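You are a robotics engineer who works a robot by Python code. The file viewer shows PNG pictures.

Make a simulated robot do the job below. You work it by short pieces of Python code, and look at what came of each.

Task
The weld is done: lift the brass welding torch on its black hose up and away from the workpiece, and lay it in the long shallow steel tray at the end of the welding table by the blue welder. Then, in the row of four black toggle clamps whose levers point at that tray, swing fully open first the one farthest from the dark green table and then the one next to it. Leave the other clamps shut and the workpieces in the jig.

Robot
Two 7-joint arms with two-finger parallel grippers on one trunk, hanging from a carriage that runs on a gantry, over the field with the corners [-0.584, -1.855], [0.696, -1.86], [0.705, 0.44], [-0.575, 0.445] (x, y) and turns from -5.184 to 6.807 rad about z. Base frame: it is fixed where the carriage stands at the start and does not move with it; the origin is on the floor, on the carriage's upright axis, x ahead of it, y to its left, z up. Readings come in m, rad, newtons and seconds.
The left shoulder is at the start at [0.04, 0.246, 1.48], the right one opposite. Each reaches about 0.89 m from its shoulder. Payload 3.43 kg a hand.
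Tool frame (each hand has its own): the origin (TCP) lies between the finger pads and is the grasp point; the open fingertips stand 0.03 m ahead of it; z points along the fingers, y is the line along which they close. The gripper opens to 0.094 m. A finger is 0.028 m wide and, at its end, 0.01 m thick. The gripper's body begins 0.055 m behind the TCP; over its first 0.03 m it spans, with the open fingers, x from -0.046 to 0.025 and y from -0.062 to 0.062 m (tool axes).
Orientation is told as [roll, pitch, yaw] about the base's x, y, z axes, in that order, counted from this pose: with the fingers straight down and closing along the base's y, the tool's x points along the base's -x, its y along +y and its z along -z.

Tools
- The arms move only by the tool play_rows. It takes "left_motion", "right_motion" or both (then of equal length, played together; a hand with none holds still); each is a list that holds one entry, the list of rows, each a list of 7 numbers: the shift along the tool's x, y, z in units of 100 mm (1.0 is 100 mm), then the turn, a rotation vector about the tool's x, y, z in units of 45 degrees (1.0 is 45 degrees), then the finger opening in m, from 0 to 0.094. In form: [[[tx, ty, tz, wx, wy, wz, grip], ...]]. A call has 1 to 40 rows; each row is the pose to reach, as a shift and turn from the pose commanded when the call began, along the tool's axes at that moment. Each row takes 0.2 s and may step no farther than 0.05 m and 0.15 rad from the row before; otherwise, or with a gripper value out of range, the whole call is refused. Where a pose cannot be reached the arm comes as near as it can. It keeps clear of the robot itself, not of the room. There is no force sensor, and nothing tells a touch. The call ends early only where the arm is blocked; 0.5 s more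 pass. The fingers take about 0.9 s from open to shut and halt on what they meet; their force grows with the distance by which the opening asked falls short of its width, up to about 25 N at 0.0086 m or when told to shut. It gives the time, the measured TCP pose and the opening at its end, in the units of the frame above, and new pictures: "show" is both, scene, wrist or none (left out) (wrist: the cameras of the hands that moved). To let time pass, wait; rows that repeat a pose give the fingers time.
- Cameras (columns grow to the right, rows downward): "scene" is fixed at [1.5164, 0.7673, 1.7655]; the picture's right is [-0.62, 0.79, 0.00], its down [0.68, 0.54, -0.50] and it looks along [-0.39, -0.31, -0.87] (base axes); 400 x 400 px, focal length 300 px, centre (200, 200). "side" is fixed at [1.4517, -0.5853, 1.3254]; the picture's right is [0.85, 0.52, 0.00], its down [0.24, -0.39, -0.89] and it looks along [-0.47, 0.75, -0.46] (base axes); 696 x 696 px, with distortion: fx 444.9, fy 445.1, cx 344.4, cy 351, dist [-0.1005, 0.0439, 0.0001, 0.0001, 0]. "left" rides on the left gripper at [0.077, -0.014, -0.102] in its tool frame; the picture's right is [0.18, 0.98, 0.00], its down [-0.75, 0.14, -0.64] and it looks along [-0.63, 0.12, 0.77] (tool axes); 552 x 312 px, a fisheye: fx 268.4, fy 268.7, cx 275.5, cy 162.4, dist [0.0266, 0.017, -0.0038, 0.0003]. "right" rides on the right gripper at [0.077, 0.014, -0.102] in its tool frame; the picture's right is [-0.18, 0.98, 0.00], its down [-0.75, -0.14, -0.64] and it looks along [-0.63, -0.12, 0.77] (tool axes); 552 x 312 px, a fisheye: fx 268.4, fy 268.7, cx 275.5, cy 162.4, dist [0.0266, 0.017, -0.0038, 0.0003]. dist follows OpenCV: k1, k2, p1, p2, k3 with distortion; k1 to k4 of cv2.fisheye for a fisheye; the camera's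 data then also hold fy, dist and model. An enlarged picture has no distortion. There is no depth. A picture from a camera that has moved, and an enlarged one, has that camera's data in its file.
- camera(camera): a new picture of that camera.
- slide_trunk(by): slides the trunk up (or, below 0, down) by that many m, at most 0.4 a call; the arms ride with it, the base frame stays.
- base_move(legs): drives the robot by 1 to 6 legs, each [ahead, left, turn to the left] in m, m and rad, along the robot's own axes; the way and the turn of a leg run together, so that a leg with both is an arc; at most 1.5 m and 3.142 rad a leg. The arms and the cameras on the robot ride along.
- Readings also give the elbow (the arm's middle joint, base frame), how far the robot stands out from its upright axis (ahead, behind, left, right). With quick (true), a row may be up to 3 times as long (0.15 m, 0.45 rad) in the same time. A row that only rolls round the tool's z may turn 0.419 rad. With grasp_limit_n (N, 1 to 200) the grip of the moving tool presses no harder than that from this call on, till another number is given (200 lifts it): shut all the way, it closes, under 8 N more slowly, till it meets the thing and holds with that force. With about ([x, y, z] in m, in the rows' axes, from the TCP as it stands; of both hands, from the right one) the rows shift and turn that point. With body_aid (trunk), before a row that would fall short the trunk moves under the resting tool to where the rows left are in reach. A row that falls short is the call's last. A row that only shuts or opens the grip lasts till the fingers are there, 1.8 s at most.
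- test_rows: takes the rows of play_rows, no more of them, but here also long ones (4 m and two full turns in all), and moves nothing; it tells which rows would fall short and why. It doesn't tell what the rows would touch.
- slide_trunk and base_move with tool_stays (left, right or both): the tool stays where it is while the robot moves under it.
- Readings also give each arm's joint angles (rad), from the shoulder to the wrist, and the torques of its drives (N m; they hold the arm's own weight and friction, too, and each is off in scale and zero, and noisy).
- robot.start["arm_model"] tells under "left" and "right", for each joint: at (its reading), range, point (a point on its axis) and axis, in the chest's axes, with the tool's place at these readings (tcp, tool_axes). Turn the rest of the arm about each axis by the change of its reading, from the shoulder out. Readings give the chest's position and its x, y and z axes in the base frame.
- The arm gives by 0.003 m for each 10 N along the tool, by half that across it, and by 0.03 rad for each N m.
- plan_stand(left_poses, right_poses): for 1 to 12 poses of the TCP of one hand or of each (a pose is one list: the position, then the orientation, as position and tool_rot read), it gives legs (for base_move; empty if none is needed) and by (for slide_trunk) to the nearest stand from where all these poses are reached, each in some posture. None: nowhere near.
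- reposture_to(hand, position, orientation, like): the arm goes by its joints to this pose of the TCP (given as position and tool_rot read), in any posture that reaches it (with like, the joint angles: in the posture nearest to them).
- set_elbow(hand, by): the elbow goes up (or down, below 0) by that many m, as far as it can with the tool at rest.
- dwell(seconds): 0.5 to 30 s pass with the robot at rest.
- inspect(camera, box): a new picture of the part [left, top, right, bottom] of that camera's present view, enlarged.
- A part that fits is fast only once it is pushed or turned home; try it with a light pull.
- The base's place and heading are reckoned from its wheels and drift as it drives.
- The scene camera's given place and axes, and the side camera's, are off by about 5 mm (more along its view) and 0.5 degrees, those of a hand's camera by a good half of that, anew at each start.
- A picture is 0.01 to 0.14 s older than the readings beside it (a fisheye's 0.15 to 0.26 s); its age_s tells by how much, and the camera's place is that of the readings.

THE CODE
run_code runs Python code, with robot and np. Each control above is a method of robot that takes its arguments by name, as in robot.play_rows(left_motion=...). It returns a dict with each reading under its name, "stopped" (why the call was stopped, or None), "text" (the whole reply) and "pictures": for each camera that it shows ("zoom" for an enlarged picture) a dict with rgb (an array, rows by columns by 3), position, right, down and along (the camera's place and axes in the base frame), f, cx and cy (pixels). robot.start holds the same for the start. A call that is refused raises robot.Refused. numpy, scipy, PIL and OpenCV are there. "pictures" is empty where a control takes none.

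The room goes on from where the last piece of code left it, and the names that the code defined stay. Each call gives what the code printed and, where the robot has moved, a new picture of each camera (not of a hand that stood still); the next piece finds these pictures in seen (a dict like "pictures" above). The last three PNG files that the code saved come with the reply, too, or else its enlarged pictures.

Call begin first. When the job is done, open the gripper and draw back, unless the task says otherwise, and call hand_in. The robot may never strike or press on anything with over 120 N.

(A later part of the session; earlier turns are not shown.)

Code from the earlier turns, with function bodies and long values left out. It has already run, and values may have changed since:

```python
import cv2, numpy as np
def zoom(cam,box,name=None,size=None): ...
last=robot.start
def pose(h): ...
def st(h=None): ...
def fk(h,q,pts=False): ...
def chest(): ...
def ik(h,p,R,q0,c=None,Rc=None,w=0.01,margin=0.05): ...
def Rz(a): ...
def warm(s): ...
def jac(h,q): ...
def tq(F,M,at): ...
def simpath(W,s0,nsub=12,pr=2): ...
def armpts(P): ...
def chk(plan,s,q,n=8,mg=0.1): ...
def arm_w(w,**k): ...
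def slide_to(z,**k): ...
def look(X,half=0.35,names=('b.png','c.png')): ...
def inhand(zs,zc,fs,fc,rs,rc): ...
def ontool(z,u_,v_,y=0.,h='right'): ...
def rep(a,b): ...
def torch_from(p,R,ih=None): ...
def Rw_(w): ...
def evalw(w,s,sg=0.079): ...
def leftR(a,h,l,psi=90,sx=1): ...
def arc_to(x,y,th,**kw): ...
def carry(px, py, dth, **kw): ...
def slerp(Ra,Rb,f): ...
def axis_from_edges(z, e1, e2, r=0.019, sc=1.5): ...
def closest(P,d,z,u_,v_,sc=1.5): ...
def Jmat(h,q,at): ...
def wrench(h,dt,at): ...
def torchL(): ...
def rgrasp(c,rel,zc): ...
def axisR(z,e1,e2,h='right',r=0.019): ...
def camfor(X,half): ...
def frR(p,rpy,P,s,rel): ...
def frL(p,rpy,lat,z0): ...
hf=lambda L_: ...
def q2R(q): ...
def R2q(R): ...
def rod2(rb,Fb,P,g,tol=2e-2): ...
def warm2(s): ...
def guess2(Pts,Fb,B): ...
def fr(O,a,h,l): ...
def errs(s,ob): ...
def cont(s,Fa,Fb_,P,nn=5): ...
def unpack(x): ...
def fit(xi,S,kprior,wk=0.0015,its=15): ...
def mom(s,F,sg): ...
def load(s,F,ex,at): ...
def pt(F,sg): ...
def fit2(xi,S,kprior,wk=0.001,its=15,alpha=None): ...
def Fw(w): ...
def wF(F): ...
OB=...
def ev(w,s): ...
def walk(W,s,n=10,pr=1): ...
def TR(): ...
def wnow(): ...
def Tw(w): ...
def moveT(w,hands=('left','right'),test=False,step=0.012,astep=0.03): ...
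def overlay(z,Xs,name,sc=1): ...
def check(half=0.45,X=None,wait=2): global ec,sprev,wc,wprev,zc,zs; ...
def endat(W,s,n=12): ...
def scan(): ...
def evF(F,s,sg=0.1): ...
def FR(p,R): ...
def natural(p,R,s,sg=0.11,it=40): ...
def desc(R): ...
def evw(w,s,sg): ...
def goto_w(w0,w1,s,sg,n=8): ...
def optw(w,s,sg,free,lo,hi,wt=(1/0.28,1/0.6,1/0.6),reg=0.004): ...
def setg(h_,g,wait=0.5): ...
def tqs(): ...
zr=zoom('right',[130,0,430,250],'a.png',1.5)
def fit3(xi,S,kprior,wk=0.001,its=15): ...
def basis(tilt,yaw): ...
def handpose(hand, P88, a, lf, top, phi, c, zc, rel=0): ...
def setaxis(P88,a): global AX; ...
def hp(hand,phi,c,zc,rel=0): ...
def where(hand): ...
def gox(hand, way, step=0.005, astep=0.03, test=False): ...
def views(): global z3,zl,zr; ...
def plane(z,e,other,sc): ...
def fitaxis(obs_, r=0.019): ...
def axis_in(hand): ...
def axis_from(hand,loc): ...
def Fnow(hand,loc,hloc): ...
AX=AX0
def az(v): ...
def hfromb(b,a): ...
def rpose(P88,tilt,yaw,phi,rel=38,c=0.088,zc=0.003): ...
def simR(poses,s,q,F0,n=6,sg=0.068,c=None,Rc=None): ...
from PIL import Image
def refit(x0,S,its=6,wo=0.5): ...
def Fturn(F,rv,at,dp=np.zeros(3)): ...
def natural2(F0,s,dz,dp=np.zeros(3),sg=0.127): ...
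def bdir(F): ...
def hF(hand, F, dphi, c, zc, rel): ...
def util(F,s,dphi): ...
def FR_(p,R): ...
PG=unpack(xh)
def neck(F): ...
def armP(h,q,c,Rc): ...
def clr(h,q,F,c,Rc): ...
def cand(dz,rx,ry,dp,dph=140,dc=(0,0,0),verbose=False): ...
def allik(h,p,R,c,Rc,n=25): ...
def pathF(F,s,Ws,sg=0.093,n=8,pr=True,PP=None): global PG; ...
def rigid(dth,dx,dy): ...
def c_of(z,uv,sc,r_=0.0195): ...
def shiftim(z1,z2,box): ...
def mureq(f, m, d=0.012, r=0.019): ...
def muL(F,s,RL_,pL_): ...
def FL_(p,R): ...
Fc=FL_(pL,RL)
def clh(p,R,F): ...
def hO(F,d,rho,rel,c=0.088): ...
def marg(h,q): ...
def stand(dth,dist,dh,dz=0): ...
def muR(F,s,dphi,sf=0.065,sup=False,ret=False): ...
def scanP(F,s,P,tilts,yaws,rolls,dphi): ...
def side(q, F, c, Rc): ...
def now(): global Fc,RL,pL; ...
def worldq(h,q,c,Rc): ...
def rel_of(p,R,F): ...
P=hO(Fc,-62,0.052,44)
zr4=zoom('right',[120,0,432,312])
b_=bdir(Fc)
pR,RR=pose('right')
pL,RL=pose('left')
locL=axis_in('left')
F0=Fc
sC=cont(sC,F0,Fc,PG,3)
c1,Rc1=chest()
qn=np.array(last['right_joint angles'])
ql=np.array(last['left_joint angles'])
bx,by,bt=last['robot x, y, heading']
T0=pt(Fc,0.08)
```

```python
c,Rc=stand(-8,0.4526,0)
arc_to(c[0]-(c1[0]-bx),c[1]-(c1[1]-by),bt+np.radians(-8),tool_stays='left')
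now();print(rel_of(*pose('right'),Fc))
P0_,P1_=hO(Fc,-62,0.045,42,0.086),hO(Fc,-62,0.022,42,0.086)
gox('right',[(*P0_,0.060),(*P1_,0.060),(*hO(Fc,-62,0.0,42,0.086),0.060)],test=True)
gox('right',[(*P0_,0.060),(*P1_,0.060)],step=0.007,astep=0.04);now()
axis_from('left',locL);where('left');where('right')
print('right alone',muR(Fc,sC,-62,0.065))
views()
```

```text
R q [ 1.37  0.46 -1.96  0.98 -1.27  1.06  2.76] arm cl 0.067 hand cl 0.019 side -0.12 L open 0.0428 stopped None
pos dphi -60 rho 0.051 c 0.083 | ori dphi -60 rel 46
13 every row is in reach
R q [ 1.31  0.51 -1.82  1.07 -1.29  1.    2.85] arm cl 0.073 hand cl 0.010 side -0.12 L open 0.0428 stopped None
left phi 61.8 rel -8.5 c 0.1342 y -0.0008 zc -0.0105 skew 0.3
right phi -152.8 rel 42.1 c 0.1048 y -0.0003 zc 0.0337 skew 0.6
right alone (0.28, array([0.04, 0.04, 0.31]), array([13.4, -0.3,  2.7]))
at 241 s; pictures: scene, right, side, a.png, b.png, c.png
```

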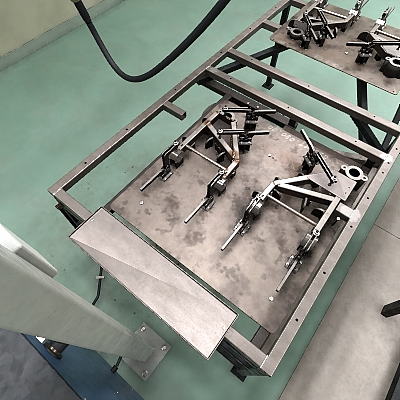

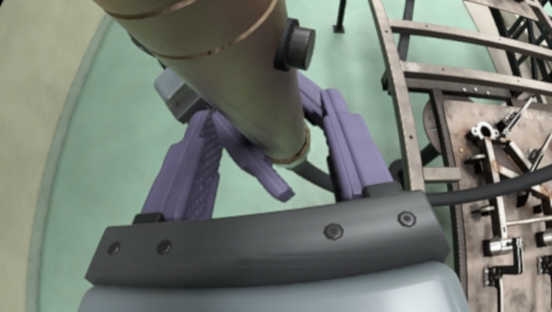

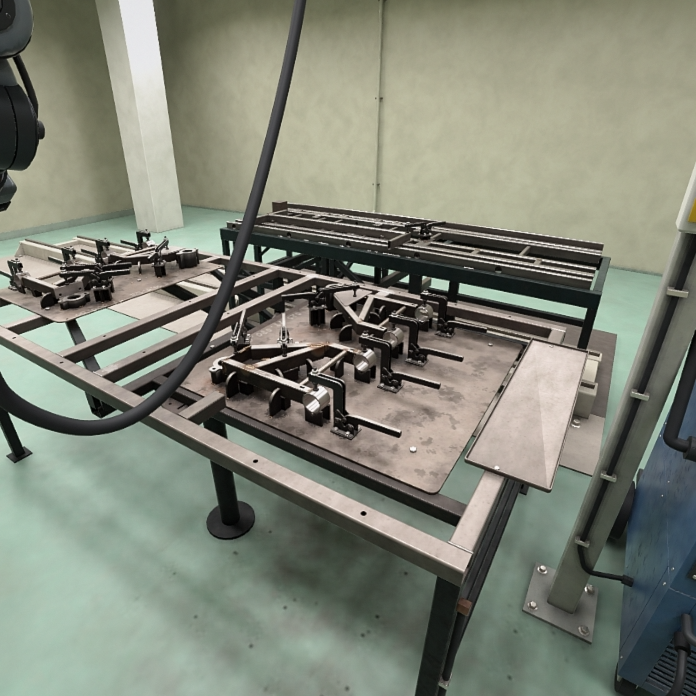

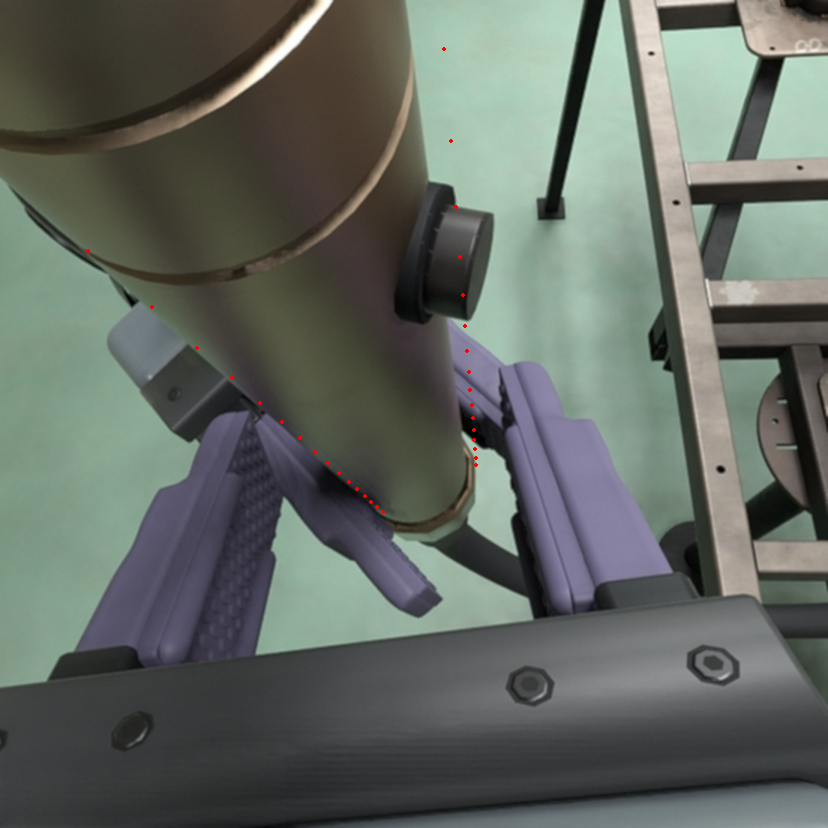

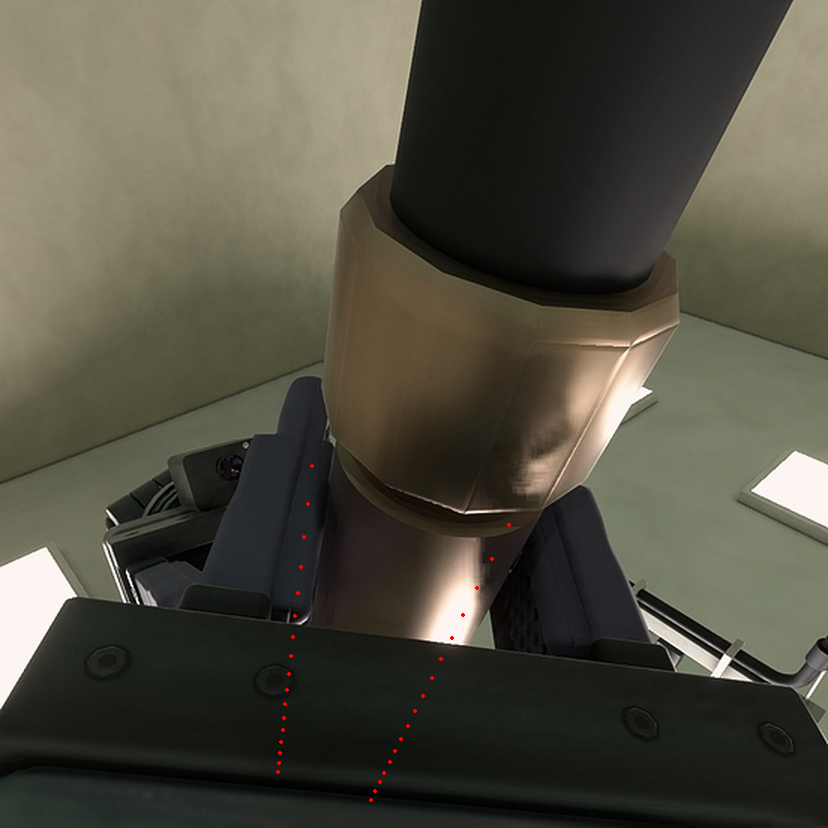

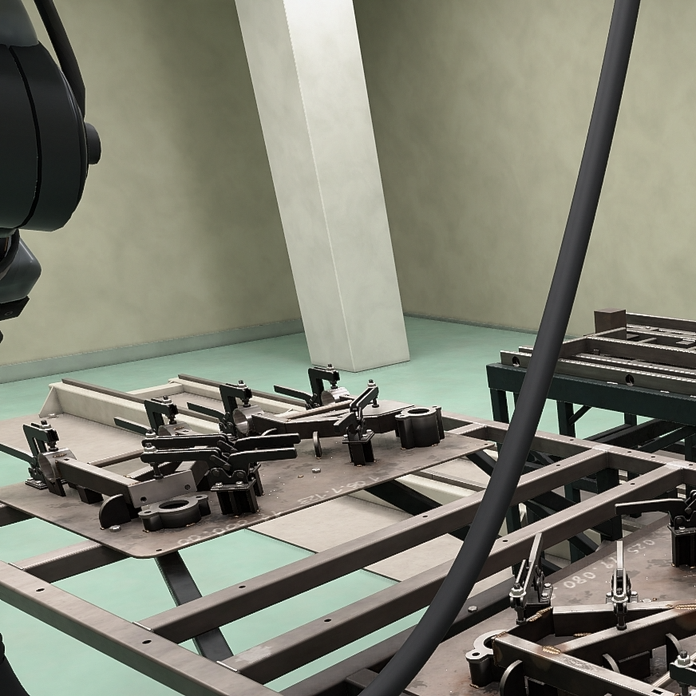

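```python
fitaxis([(zr,[(12,192),(370,510)],[(408,15),(461,420)],1.5,1.0)])
print('button',c_of(zr,(482,265),1.5,0.027),c_of(zr,(482,265),1.5,0.028),c_of(zr,(396,280),1.5),c_of(zr,(412,323),1.5),c_of(zr,(440,183),1.5))
pR,RR=pose('right');print(axis_in('right'))
setaxis(AX[0]+0.002*RR[:,1],AX[1]);where('right');where('left');print(axis_in('left'))
```

```text
shift [ 0.0029 -0.0006 -0.0033 -0.0144] res [-0.  0. -0.  0.]
tilt 78.2 yaw 159.8
left phi 62.6 rel -8.0 c 0.1345 y -0.0032 zc -0.0124 skew -0.3
right phi -152.0 rel 41.3 c 0.1053 y -0.0033 zc 0.0345 skew 0.4
button (0.0152, -93.4) (0.0116, -97.7) (0.0151, -107.1) (0.0259, -105.1) (0.0184, -64.4)
(array([ 0.013 , -0.0034,  0.023 ]), array([-0.751 ,  0.0076,  0.6602]))
right phi -152.0 rel 41.3 c 0.1053 y -0.0013 zc 0.0345 skew 0.4
left phi 62.6 rel -8.0 c 0.1343 y -0.0016 zc -0.0112 skew -0.3
(array([-0.0458, -0.0013, -0.0048]), array([ 0.9903, -0.0055, -0.1387]))
at 241 s; pictures: none, as the robot has not moved
```

```python
locL=axis_in('left')
P=hp('right',-153,0.086,0.001,42)
gox('right',[(*P,0.056)],step=0.005,astep=0.03);now();axis_from('left',locL);where('right');st()
views()
```

```text
R q [ 1.24  0.59 -1.69  1.23 -1.24  0.87  2.98] arm cl 0.052 hand cl -0.006 side -0.12 L open 0.0428 stopped None
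right phi -153.5 rel 41.7 c 0.0846 y 0.0006 zc 0.0002 skew -0.0
left pos [ 0.8099 -0.4224  1.19  ] rpy [ 1.796 -1.38  -1.068] open 0.0428 
  q [0.253, -0.059, -1.475, 1.138, 1.189, -0.066, 0.223] tq [13.0, -15.09, 2.35, 12.25, 2.0, 3.25, 0.26] elb [0.3712, -0.4987, 1.2982]
right pos [ 0.8123 -0.435   1.238 ] rpy [0.174 1.019 0.257] open 0.0564 
  q [1.239, 0.59, -1.686, 1.229, -1.244, 0.867, 2.978] tq [22.1, 0.95, 7.93, 1.99, 0.03, 1.43, 0.03] elb [0.9781, -0.686, 1.5224]
  t 242.5 base [0.4579, -0.714, 0.959] chest [0.4576, -0.716, 1.6214] stopped None
at 242 s; pictures: scene, right, side, a.png, b.png, c.png
```

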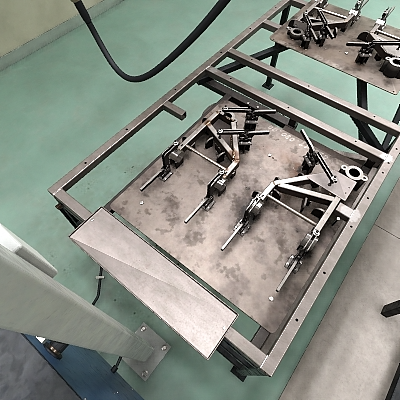

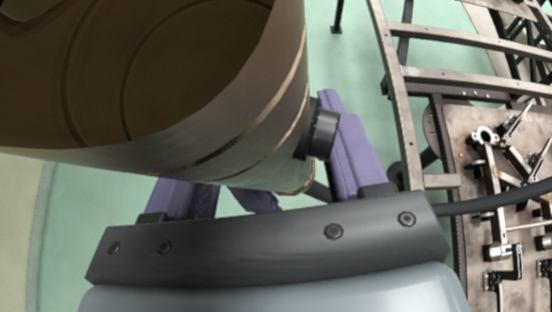

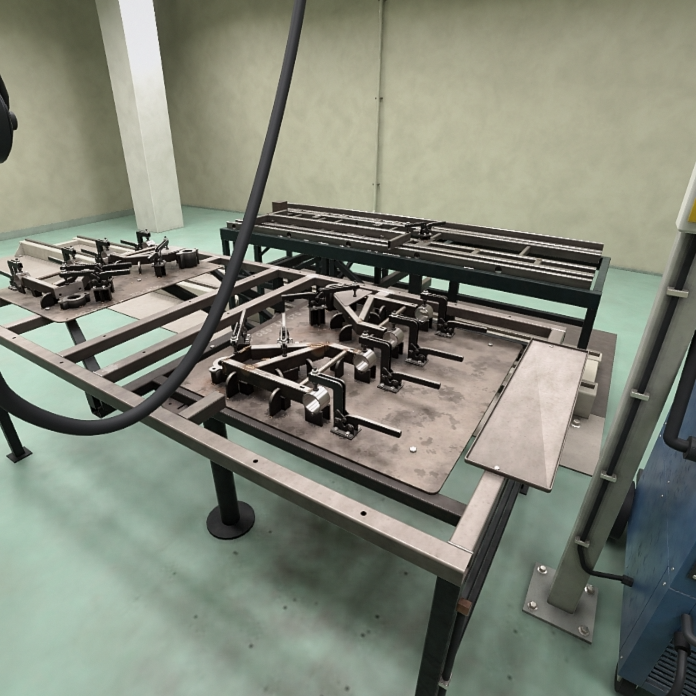

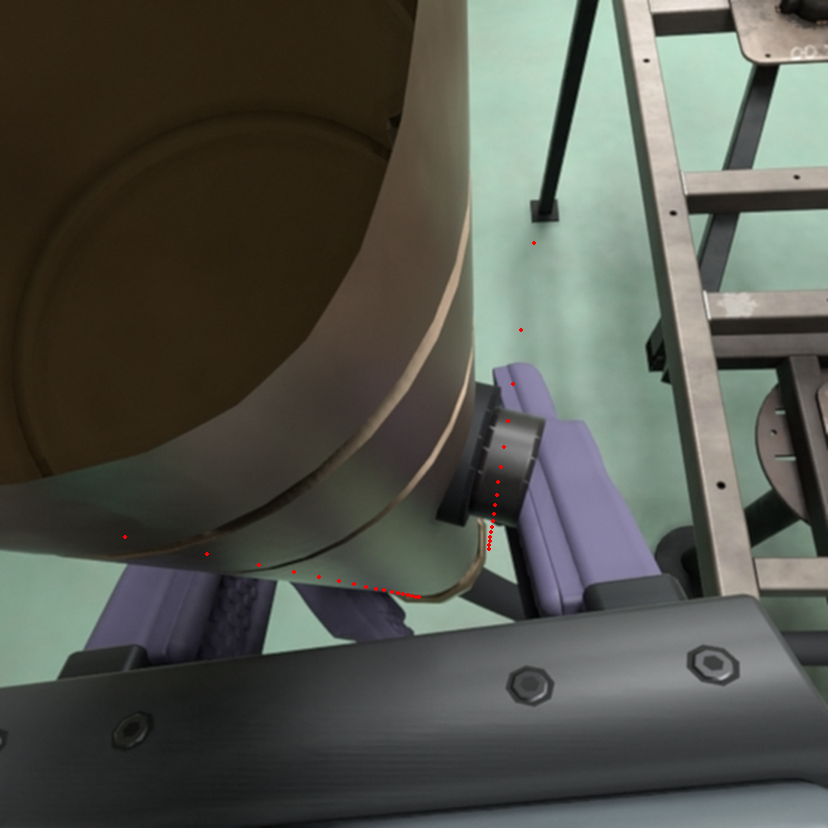

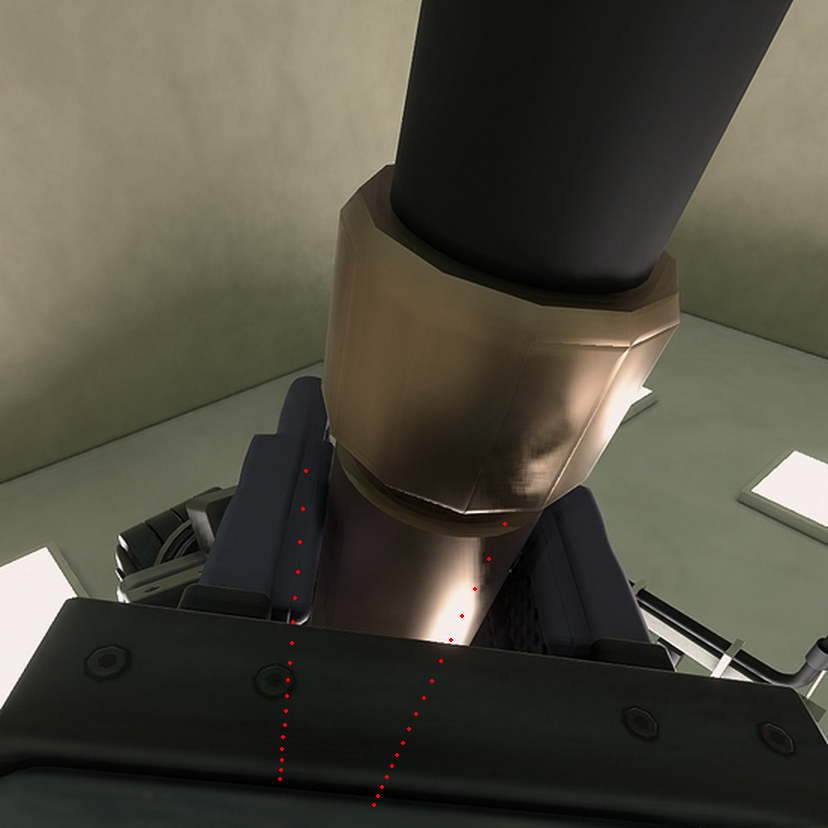

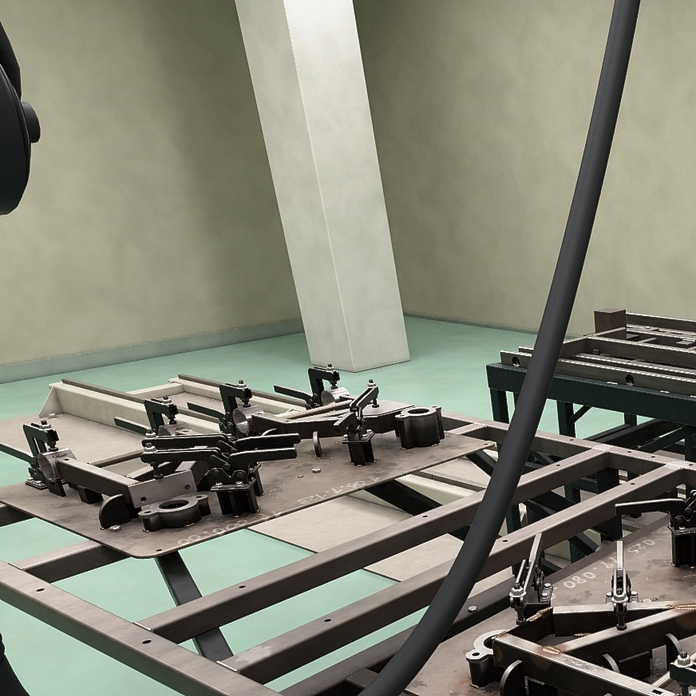

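```python
pRa,RRa=pose('right');pLa,RLa=pose('left')
setg('right',0.0,0.6);st()
pR,RR=pose('right');pL,RL=pose('left');print('moved R',RR.T@(pR-pRa),'L',RR.T@(pL-pLa))
axis_from('left',locL);where('right')
zr5=zoom('right',[130,0,430,250],'a.png',1.5)
```

```text
left pos [ 0.8098 -0.4217  1.19  ] rpy [ 1.804 -1.374 -1.078] open 0.0428 
  q [0.253, -0.061, -1.477, 1.136, 1.19, -0.063, 0.22] tq [13.81, -13.68, 3.84, 12.04, 2.63, 2.93, 0.43] elb [0.3742, -0.5006, 1.2997]
right pos [ 0.8125 -0.4336  1.2391] rpy [0.185 1.019 0.267] open 0.0433 
  q [1.239, 0.588, -1.686, 1.227, -1.244, 0.869, 2.974] tq [21.14, 0.97, 6.37, 2.15, -0.56, 1.49, 0.01] elb [0.9765, -0.6857, 1.5235]
  t 244.3 base [0.4579, -0.714, 0.961] chest [0.4576, -0.716, 1.6214] stopped None
moved R [ 0.0006  0.0015 -0.0008] L [-0.      0.0007  0.0001]
right phi -151.9 rel 41.7 c 0.0836 y -0.0005 zc 0.0004 skew 0.0
at 244 s; pictures: scene, right, side, a.png
```

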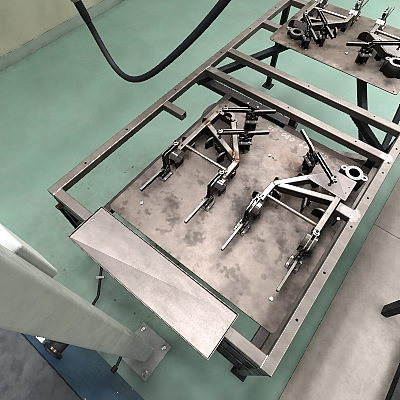

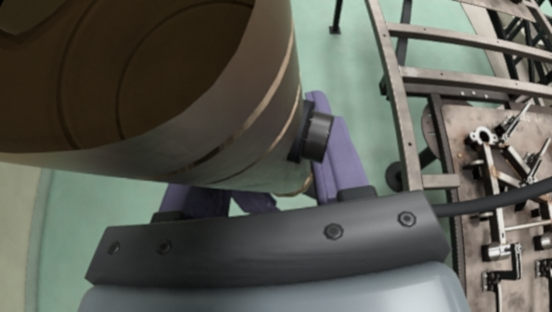

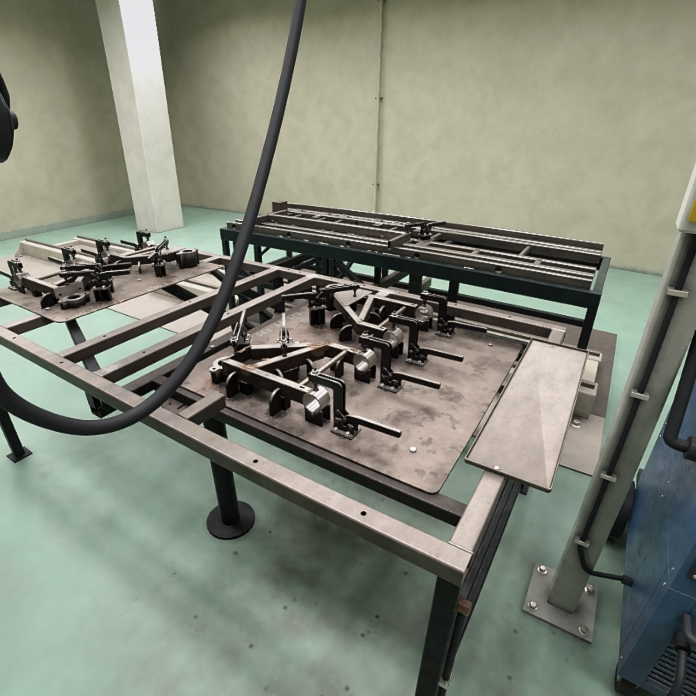

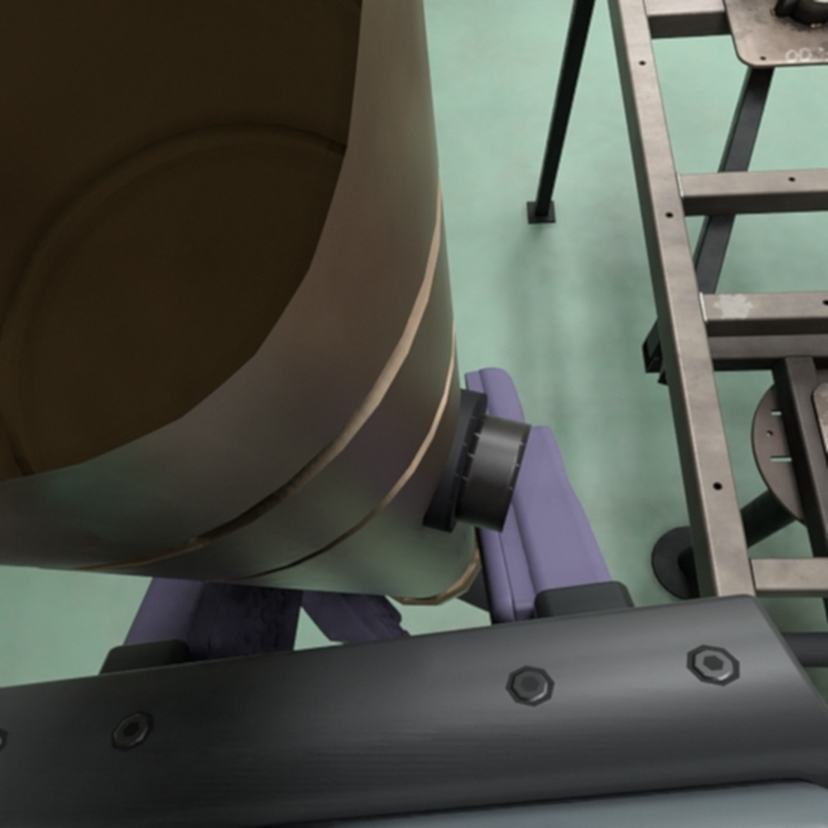

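```python
locR=axis_in('right');locR=(locR[0]*np.array([1,0,1]),locR[1]);pR,RR=pose('right')
phR=where('right');phB=phR+61;bR=RR.T@(np.cos(np.radians(phB))*AX[3]+np.sin(np.radians(phB))*AX[2])
F0=Fc;Fc=FR_(pR,RR);sC=cont(sC,F0,Fc,PG,3);print(wF(Fc),locR,bR)
print(OB.shape,OB.min(0),OB.max(0))
def hB(F,rel=53,dphi=-61): return hF('right',F,dphi,0.084,0.001,rel)
def cRc(b): return np.array([b[0],b[1],b[3]]),Rz(np.radians(b[2]))
def simK(K,s,q,F,b0,n=5,every=False,hose=True):
    # K: list of (w or None, base or None); w None: the torch rides with the base
    for w,b in K:
        b=b0 if b is None else b
        if w is None:
            Rr=Rz(np.radians(b[2]-b0[2]));F1=(cRc(b)[0]+Rr@(F[0]-cRc(b0)[0]),Rr@F[1])
        else: F1=Fw(w)
        P0_,P1_=pt(F,0.08),pt(F1,0.08);mcl=9;er=0;hc=9;hr=9;mu=0
        for f in np.linspace(0,1,n+1)[1:]:
            bb=np.array(b0)+(np.array(b)-np.array(b0))*f;c,Rc=cRc(bb);Rf=slerp(F[1],F1[1],f)
            Pf=P0_+(P1_-P0_)*f if w is not None else c+Rz(np.radians(bb[2]-b0[2]))@(P0_-cRc(b0)[0])
            Ff=(Pf+0.208*Rf[:,2],Rf);q,e1,e2=ik('right',*hB(Ff),q,c,Rc,margin=0.04);er=max(er,e1*5+e2);mcl=min(mcl,clr('right',q,Ff,c,Rc))
            if hose:
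                e=evF(Ff,s)
                if e is None: print('hose fail');continue
                s=e['s'];hc=min(hc,e['cl']);X=e['X'];hr=min(hr,np.linalg.norm((X[X[:,2]>c[2]-0.25]-c)[:,:2],axis=1).min(),0.1+np.linalg.norm(X[:,None]-armpts(armP('right',q,c,Rc))[None],axis=2).min())
                if every or f==1: m_=muR(Ff,s,-61,0.06);mu=max(mu,m_[0])
        print(wF(F1).round(2).tolist(),list(np.round(b,2).tolist()),'\n     q',q.round(1),'err %.3f neck %.3f side %.2f tip-chest %.2f'%(er,mcl,side(q,F1,c,Rc),np.linalg.norm((neck(F1)[-1]-c)[:2])),*(('mu %.2f'%mu,m_[1],'hose %.2f robot %.2f'%(hc,hr),e['low'].round(2)) if hose else ()))
        F,b0=F1,b
    return s,q,F,b0
bx,by,bt=last['robot x, y, heading'];b0=(bx,by,np.degrees(bt),1.621);qn=np.array(last['right_joint angles'])
rad_=np.cos(np.radians(phR))*AX[3]+np.sin(np.radians(phR))*AX[2]
Fp=Fturn(Fc,np.cross(-AX[1],rad_)*np.radians(11),pt(Fc,0.06));sp=cont(sC,Fc,Fp,PG,3);print('after pivot',wF(Fp).round(2),muR(Fp,sp,-61,0.06),'before',muR(Fc,sC,-61,0.06),clr('right',qn,Fp,*chest()))
K=[((0.84,-0.40,1.24,82,110,-66),None),((0.85,-0.39,1.25,60,65,-112),None),(None,(0.69,-0.6,55,1.621)),((1.15,-0.22,1.25,50,75,-110),None),((1.2,-0.15,1.23,48,90,-110),None),(None,(0.69,-0.35,55,1.621)),((1.3,0.12,1.22,45,90,-115),None)]
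r1=simK(K,sp,qn,Fp,b0)
```

```text
right phi -151.9 rel 41.7 c 0.0836 y -0.0005 zc 0.0004 skew 0.0
[  0.8099  -0.4328   1.2277  78.1014 158.6641  -8.1194] (array([-0.0033, -0.    ,  0.0034]), array([-0.7466,  0.0007,  0.6653])) [-0.3218  0.8749 -0.3619]
(180, 3) [0.453 0.165 0.705] [1.14   0.7886 0.8   ]
after pivot [  0.8   -0.43   1.23  67.8  172.43   5.1 ] (0.38, array([ 0.03, -0.13,  0.32]), array([12.7, -0.3,  5.1])) before (0.28, array([0.03, 0.04, 0.31]), array([13.5, -0.3,  2.5])) 0.03133994060246646
[0.84, -0.4, 1.24, 82.0, 110.0, -66.0] [0.46, -0.71, 55.06, 1.62] 
     q [ 1.4  0.5 -1.7  1.3 -1.3  0.6  2.9] err 0.000 neck 0.028 side -0.12 tip-chest 0.44 mu 0.31 [0.1  0.17 0.07] hose 0.23 robot 0.48 [ 0.87 -0.2   0.86]
[0.85, -0.39, 1.25, 60.0, 65.0, -112.0] [0.46, -0.71, 55.06, 1.62] 
     q [ 1.2  0.8 -1.4  1.7 -1.1  0.1  3. ] err 0.000 neck 0.028 side -0.19 tip-chest 0.34 mu 0.35 [ 0.17  0.59 -0.56] hose 0.18 robot 0.48 [ 0.99 -0.08  0.9 ]
[1.08, -0.28, 1.25, 60.0, 64.94, -112.0] [0.69, -0.6, 55.0, 1.62] 
     q [ 1.2  0.8 -1.4  1.7 -1.1  0.1  3. ] err 0.000 neck 0.028 side -0.19 tip-chest 0.34 mu 0.32 [ 0.09  0.59 -0.54] hose 0.18 robot 0.48 [1.2  0.03 0.91]
[1.15, -0.22, 1.25, 50.0, 75.0, -110.0] [0.69, -0.6, 55.0, 1.62] 
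     q [ 1.3  0.7 -1.5  1.4 -1.1  0.2  2.6] err 0.000 neck 0.028 side -0.13 tip-chest 0.43 mu 0.33 [ 0.13  0.67 -0.84] hose 0.23 robot 0.48 [1.24 0.15 0.94]
[1.2, -0.15, 1.23, 48.0, 90.0, -110.0] [0.69, -0.6, 55.0, 1.62] 
     q [ 1.4  0.2 -2.   0.5 -1.   0.9  2.2] err 0.001 neck 0.028 side 0.06 tip-chest 0.56 mu 0.36 [ 0.19  0.7  -0.96] hose 0.22 robot 0.48 [1.21 0.26 0.92]
[1.2, 0.1, 1.23, 48.0, 90.0, -110.0] [0.69, -0.35, 55.0, 1.62] 
     q [ 1.4  0.2 -2.   0.5 -1.   0.9  2.2] err 0.000 neck 0.028 side 0.06 tip-chest 0.56 mu 0.33 [ 0.14  0.68 -1.03] hose 0.19 robot 0.48 [1.19 0.51 0.91]
[1.3, 0.12, 1.22, 45.0, 90.0, -115.0] [0.69, -0.35, 55.0, 1.62] 
     q [ 1.3  0.2 -2.5  0.2 -0.1  1.2  2.7] err 0.173 neck 0.002 side 0.12 tip-chest 0.67 mu 0.33 [ 0.11  0.75 -0.97] hose 0.20 robot 0.48 [1.28 0.53 0.93]
at 244 s; pictures: none, as the robot has not moved
```

```python
def hB(F,rel=45,dphi=-61): return hF('right',F,dphi,0.084,0.001,rel)
K=[((0.83,-0.41,1.24,85,100,-72),None),((0.84,-0.40,1.25,68,50,-130),None),(None,(0.69,-0.6,55,1.621)),(None,(0.69,-0.35,55,1.621))]
r1=simK(K,sC,qn,Fc,b0)
print()
for K2 in [
 [((1.17,-0.02,1.24,58,45,-145),None),(None,(0.69,-0.05,55,1.621)),((1.27,0.25,1.24,50,45,-150),None),(None,(0.69,0.05,55,1.5)),((1.33,0.38,1.05,35,55,-150),(0.69,0.08,60,1.4)),((1.36,0.45,0.93,20,72,-145),(0.69,0.1,65,1.3)),((1.38,0.49,0.83,8,85,-140),(0.69,0.1,70,1.22)),((1.38,0.5,0.76,4,86,-140),(0.69,0.1,70,1.15))],
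 [((1.15,-0.02,1.24,62,55,-135),None),(None,(0.69,-0.05,55,1.621)),((1.25,0.27,1.24,55,55,-140),None),(None,(0.69,0.05,55,1.5)),((1.33,0.38,1.03,40,55,-145),(0.69,0.1,60,1.4)),((1.36,0.45,0.9,25,70,-145),(0.69,0.1,65,1.3)),((1.38,0.49,0.81,12,85,-145),(0.69,0.1,70,1.22)),((1.38,0.5,0.76,4,86,-150),(0.69,0.1,70,1.15))]]:
    simK(K2,*r1,n=4);print()
```

```text
[0.83, -0.41, 1.24, 85.0, 100.0, -72.0] [0.46, -0.71, 55.06, 1.62] 
     q [ 1.3  0.5 -1.6  1.2 -1.4  0.6  2.9] err 0.000 neck 0.045 side -0.15 tip-chest 0.42 mu 0.29 [0.06 0.19 0.2 ] hose 0.25 robot 0.47 [ 0.88 -0.23  0.86]
[0.84, -0.4, 1.25, 68.0, 50.0, -130.0] [0.46, -0.71, 55.06, 1.62] 
     q [ 1.3  0.6 -1.6  1.5 -1.3  0.3  3. ] err 0.000 neck 0.045 side -0.20 tip-chest 0.34 mu 0.35 [ 0.13  0.54 -0.19] hose 0.20 robot 0.47 [ 0.97 -0.14  0.89]
[1.07, -0.29, 1.25, 68.0, 49.94, -130.0] [0.69, -0.6, 55.0, 1.62] 
     q [ 1.3  0.6 -1.6  1.5 -1.3  0.3  3. ] err 0.000 neck 0.045 side -0.20 tip-chest 0.34 mu 0.33 [ 0.06  0.56 -0.17] hose 0.19 robot 0.47 [ 1.18 -0.03  0.89]
[1.07, -0.04, 1.25, 68.0, 49.94, -130.0] [0.69, -0.35, 55.0, 1.62] 
     q [ 1.3  0.6 -1.6  1.5 -1.3  0.3  3. ] err 0.000 neck 0.045 side -0.20 tip-chest 0.34 mu 0.33 [ 0.06  0.58 -0.4 ] hose 0.17 robot 0.47 [1.18 0.23 0.87]

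[1.17, -0.02, 1.24, 58.0, 45.0, -145.0] [0.69, -0.35, 55.0, 1.62] 
     q [ 1.4  0.6 -1.7  1.2 -1.3  0.2  2.6] err 0.000 neck 0.045 side -0.15 tip-chest 0.40 mu 0.36 [ 0.03  0.77 -0.3 ] hose 0.19 robot 0.47 [1.29 0.28 0.9 ]
[1.17, 0.28, 1.24, 58.0, 45.0, -145.0] [0.69, -0.05, 55.0, 1.62] 
     q [ 1.4  0.6 -1.7  1.2 -1.3  0.2  2.6] err 0.000 neck 0.045 side -0.15 tip-chest 0.40 mu 0.36 [-0.03  0.76 -0.37] hose 0.21 robot 0.47 [1.27 0.58 0.89]
[1.27, 0.25, 1.24, 50.0, 45.0, -150.0] [0.69, -0.05, 55.0, 1.62] 
     q [ 1.5  0.7 -1.8  1.2 -1.3  0.2  2.4] err 0.000 neck 0.045 side -0.09 tip-chest 0.46 mu 0.39 [-0.05  0.88 -0.26] hose 0.24 robot 0.47 [1.38 0.57 0.94]
[1.27, 0.35, 1.12, 50.0, 45.0, -150.0] [0.69, 0.05, 55.0, 1.5] 
     q [ 1.5  0.7 -1.8  1.2 -1.3  0.2  2.4] err 0.000 neck 0.045 side -0.09 tip-chest 0.46 mu 0.41 [-0.06  0.84 -0.08] hose 0.26 robot 0.44 [1.4  0.62 0.86]
[1.33, 0.38, 1.05, 35.0, 55.0, -150.0] [0.69, 0.08, 60.0, 1.4] 
     q [ 1.5  1.  -1.8  1.4 -1.1  0.   2.2] err 0.000 neck 0.045 side -0.06 tip-chest 0.53 mu 0.44 [-0.03  0.96 -0.02] hose 0.27 robot 0.41 [1.46 0.66 0.88]
[1.36, 0.45, 0.93, 20.0, 72.0, -145.0] [0.69, 0.1, 65.0, 1.3] 
     q [ 1.4  1.1 -1.8  1.3 -0.8  0.2  1.9] err 0.000 neck 0.045 side 0.03 tip-chest 0.63 mu 0.44 [ 0.05  0.96 -0.07] hose 0.30 robot 0.39 [1.43 0.72 0.84]
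[1.38, 0.49, 0.83, 8.0, 85.0, -140.0] [0.69, 0.1, 70.0, 1.22] 
     q [ 1.3  1.2 -1.8  1.1 -0.5  0.5  1.7] err 0.000 neck 0.045 side 0.10 tip-chest 0.72 mu 0.47 [ 0.1   0.89 -0.14] hose 0.27 robot 0.39 [1.4  0.73 0.8 ]
[1.38, 0.5, 0.76, 4.0, 86.0, -140.0] [0.69, 0.1, 70.0, 1.15] 
     q [ 1.2  1.1 -1.8  1.1 -0.4  0.5  1.7] err 0.000 neck 0.045 side 0.10 tip-chest 0.73 mu 0.49 [ 0.13  0.82 -0.04] hose 0.25 robot 0.39 [1.39 0.72 0.75]

[1.15, -0.02, 1.24, 62.0, 55.0, -135.0] [0.69, -0.35, 55.0, 1.62] 
     q [ 1.4  0.5 -1.7  1.2 -1.3  0.3  2.6] err 0.000 neck 0.045 side -0.14 tip-chest 0.41 mu 0.34 [ 0.06  0.69 -0.41] hose 0.18 robot 0.47 [1.24 0.29 0.88]
[1.15, 0.28, 1.24, 62.0, 55.0, -135.0] [0.69, -0.05, 55.0, 1.62] 
     q [ 1.4  0.5 -1.7  1.2 -1.3  0.3  2.6] err 0.000 neck 0.045 side -0.14 tip-chest 0.41 mu 0.33 [ 0.01  0.66 -0.48] hose 0.18 robot 0.47 [1.22 0.58 0.88]
[1.25, 0.27, 1.24, 55.0, 55.0, -140.0] [0.69, -0.05, 55.0, 1.62] 
     q [ 1.5  0.6 -1.8  1.  -1.3  0.4  2.3] err 0.000 neck 0.045 side -0.06 tip-chest 0.48 mu 0.36 [-0.02  0.79 -0.42] hose 0.21 robot 0.47 [1.33 0.59 0.92]
[1.25, 0.37, 1.12, 55.0, 55.0, -140.0] [0.69, 0.05, 55.0, 1.5] 
     q [ 1.5  0.6 -1.8  1.  -1.3  0.4  2.3] err 0.000 neck 0.045 side -0.06 tip-chest 0.48 mu 0.36 [-0.05  0.77 -0.24] hose 0.20 robot 0.44 [1.34 0.65 0.83]
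[1.33, 0.38, 1.03, 40.0, 55.0, -145.0] [0.69, 0.1, 60.0, 1.4] 
     q [ 1.5  1.  -1.8  1.3 -1.1  0.1  2.2] err 0.000 neck 0.045 side -0.05 tip-chest 0.53 mu 0.43 [-0.04  0.88 -0.  ] hose 0.22 robot 0.39 [1.45 0.64 0.84]
[1.36, 0.45, 0.9, 25.0, 70.0, -145.0] [0.69, 0.1, 65.0, 1.3] 
     q [ 1.4  1.  -1.8  1.2 -0.8  0.2  1.9] err 0.000 neck 0.045 side 0.03 tip-chest 0.62 mu 0.42 [0.05 0.85 0.1 ] hose 0.28 robot 0.39 [1.44 0.72 0.79]
[1.38, 0.49, 0.81, 12.0, 85.0, -145.0] [0.69, 0.1, 70.0, 1.22] 
     q [ 1.3  1.1 -1.8  1.1 -0.5  0.4  1.6] err 0.000 neck 0.045 side 0.11 tip-chest 0.73 mu 0.50 [0.12 0.85 0.02] hose 0.25 robot 0.39 [1.4  0.74 0.76]
[1.38, 0.5, 0.76, 4.0, 86.0, -150.0] [0.69, 0.1, 70.0, 1.15] 
     q [ 1.3  1.2 -1.8  1.2 -0.4  0.3  1.6] err 0.000 neck 0.045 side 0.11 tip-chest 0.74 mu 0.57 [0.17 0.81 0.09] hose 0.25 robot 0.39 [1.39 0.72 0.75]
at 244 s; pictures: none, as the robot has not moved
```

```python
zA=zoom('right',[130,0,430,250])
setg('left',0.040,0.5);zB=zoom('right',[130,0,430,250]);print(last['right_opening'],last['left_opening'])
if last['right_opening']>0.042:
    setg('left',0.050,0.8)
zC=zoom('right',[130,0,430,250]);st()
Image.fromarray(np.hstack([zA['rgb'],zC['rgb']])).save('a.png')
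T,Rt,P=fk('left',np.array([1.19,1.03,-1.26,1.65,0,-0.8,1.19]),True);print(T,Rt,P.round(2))
```

```text
0.0432 0.0437
left pos [ 0.8097 -0.422   1.1928] rpy [ 1.795 -1.399 -1.06 ] open 0.0499 
  q [0.25, -0.061, -1.47, 1.148, 1.189, -0.07, 0.229] tq [8.69, -11.07, 0.58, 8.69, 0.35, 1.38, -0.21] elb [0.37, -0.5014, 1.2983]
right pos [ 0.8129 -0.4347  1.2361] rpy [0.185 1.017 0.263] open 0.0429 
  q [1.234, 0.59, -1.682, 1.229, -1.239, 0.862, 2.976] tq [26.96, 0.15, 11.51, 4.27, -0.13, 4.32, 0.05] elb [0.9767, -0.6848, 1.5179]
  t 247.4 base [0.4579, -0.714, 0.961] chest [0.4576, -0.716, 1.6214] stopped None
[ 0.7307  0.3833 -0.0997] [[-0.1828 -0.1595  0.9701]
 [ 0.2135  0.9568  0.1975]
 [-0.9597  0.2432 -0.1409]] [[ 0.04  0.17  0.  ]
 [ 0.04  0.25  0.  ]
 [ 0.09  0.33 -0.02]
 [ 0.23  0.52 -0.07]
 [ 0.48  0.39 -0.07]
 [ 0.55  0.35 -0.07]
 [ 0.6   0.36 -0.08]]
at 248 s; pictures: scene, left, side, a.png
```

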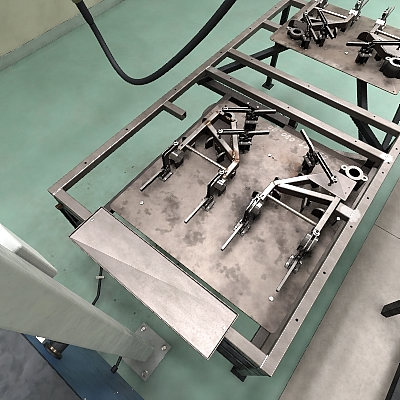

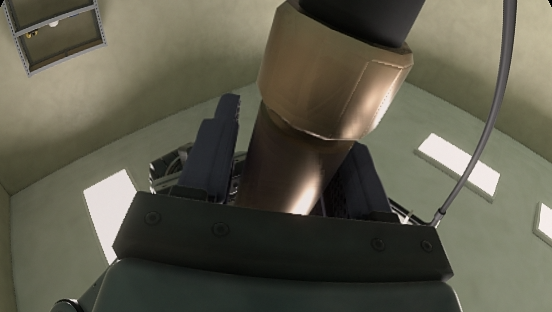

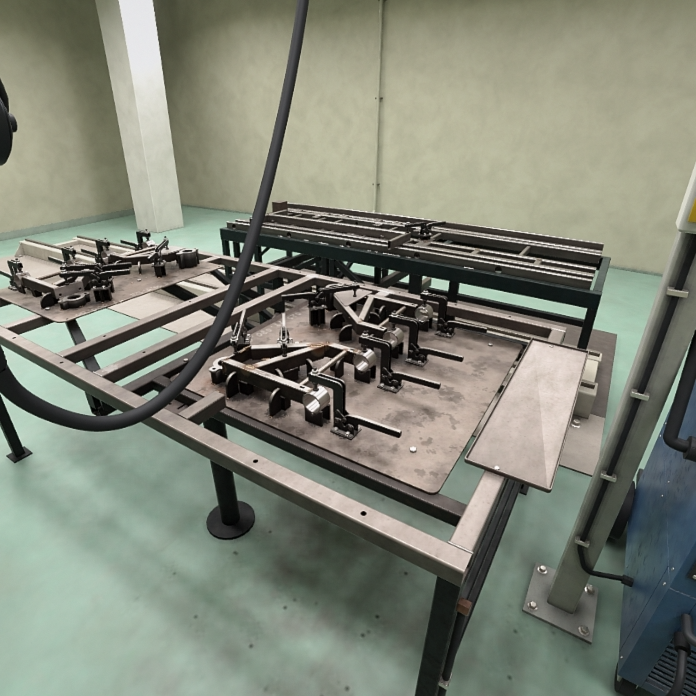

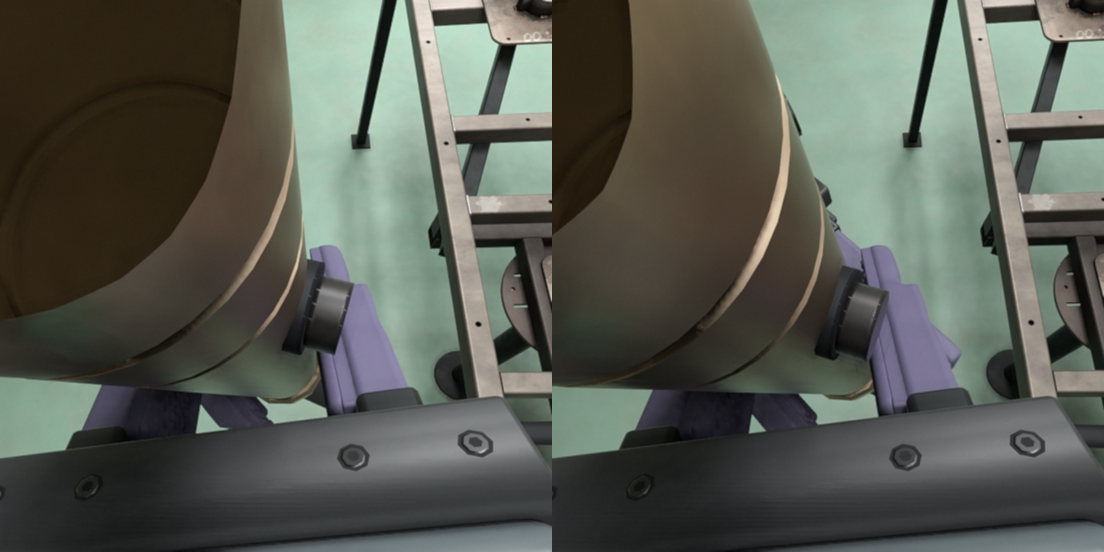

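```python
setg('left',0.060,0.6);zD=zoom('right',[130,0,430,250]);print(last['right_opening'])
setg('left',0.072,0.6);zE=zoom('right',[130,0,430,250]);print(last['right_opening'])
Image.fromarray(np.hstack([zD['rgb'],zE['rgb']])).save('a.png')
zl=zoom('left',[130,0,430,250],'b.png',1.5);st()
```

```text
0.0429
0.0429
left pos [ 0.8108 -0.4226  1.1938] rpy [ 1.775 -1.389 -1.043] open 0.0714 
  q [0.251, -0.061, -1.47, 1.148, 1.189, -0.073, 0.222] tq [8.39, -9.22, 1.94, 7.81, 0.8, 0.98, 0.0] elb [0.3706, -0.4983, 1.2976]
right pos [ 0.8117 -0.4355  1.2353] rpy [0.184 1.016 0.265] open 0.0429 
  q [1.232, 0.59, -1.682, 1.229, -1.237, 0.862, 2.976] tq [27.63, 0.49, 11.27, 3.7, -0.43, 4.61, 0.04] elb [0.9775, -0.6862, 1.5191]
  t 250.4 base [0.4579, -0.714, 0.961] chest [0.4576, -0.716, 1.6214] stopped None
at 250 s; pictures: scene, left, side, a.png, b.png
```

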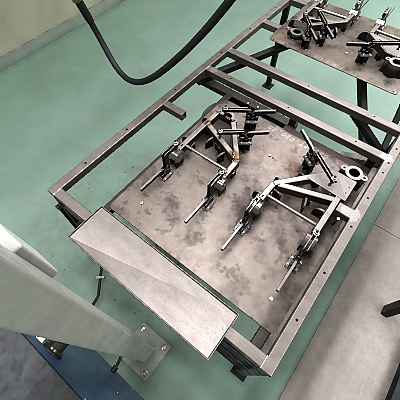

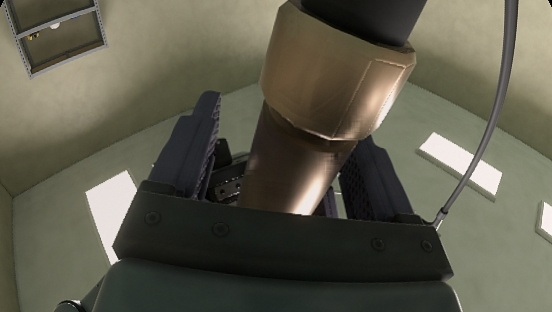

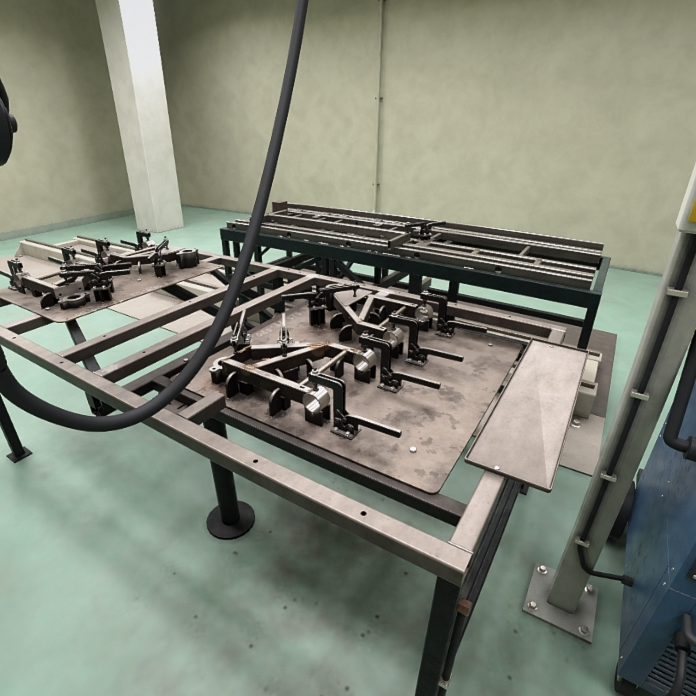

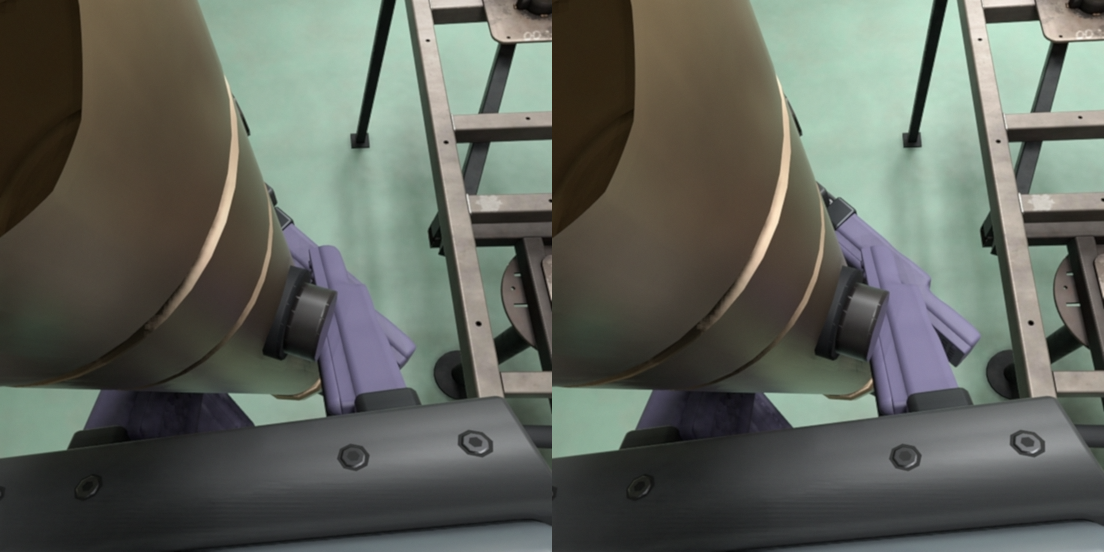

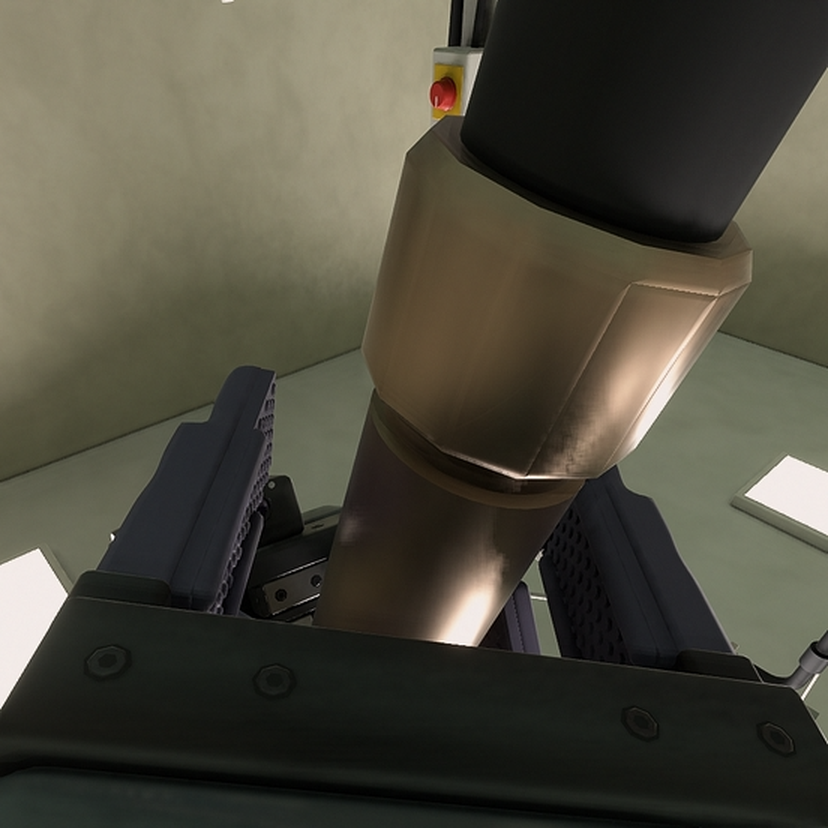

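```python
pL,RL=pose('left')
gox('left',[(pL-0.10*RL[:,2],RL,0.072)],step=0.01)
axis_from('right',locR);views()
st()
```

```text
left pos [ 0.735  -0.4889  1.1905] rpy [ 1.78  -1.39  -1.047] open 0.0714 
  q [0.005, 0.037, -1.433, 1.382, 1.216, 0.108, 0.037] tq [2.91, -8.05, -0.4, 8.21, 0.5, 1.05, -0.01] elb [0.2994, -0.5487, 1.2815]
right pos [ 0.8119 -0.4354  1.2354] rpy [0.184 1.016 0.265] open 0.0429 
  q [1.234, 0.59, -1.682, 1.23, -1.237, 0.862, 2.978] tq [27.77, 0.51, 10.97, 3.49, -0.48, 4.65, 0.03] elb [0.977, -0.686, 1.5177]
  t 252.9 base [0.458, -0.714, 0.961] chest [0.4583, -0.7155, 1.6206] stopped None
at 253 s; pictures: scene, left, side, a.png, b.png, c.png
```

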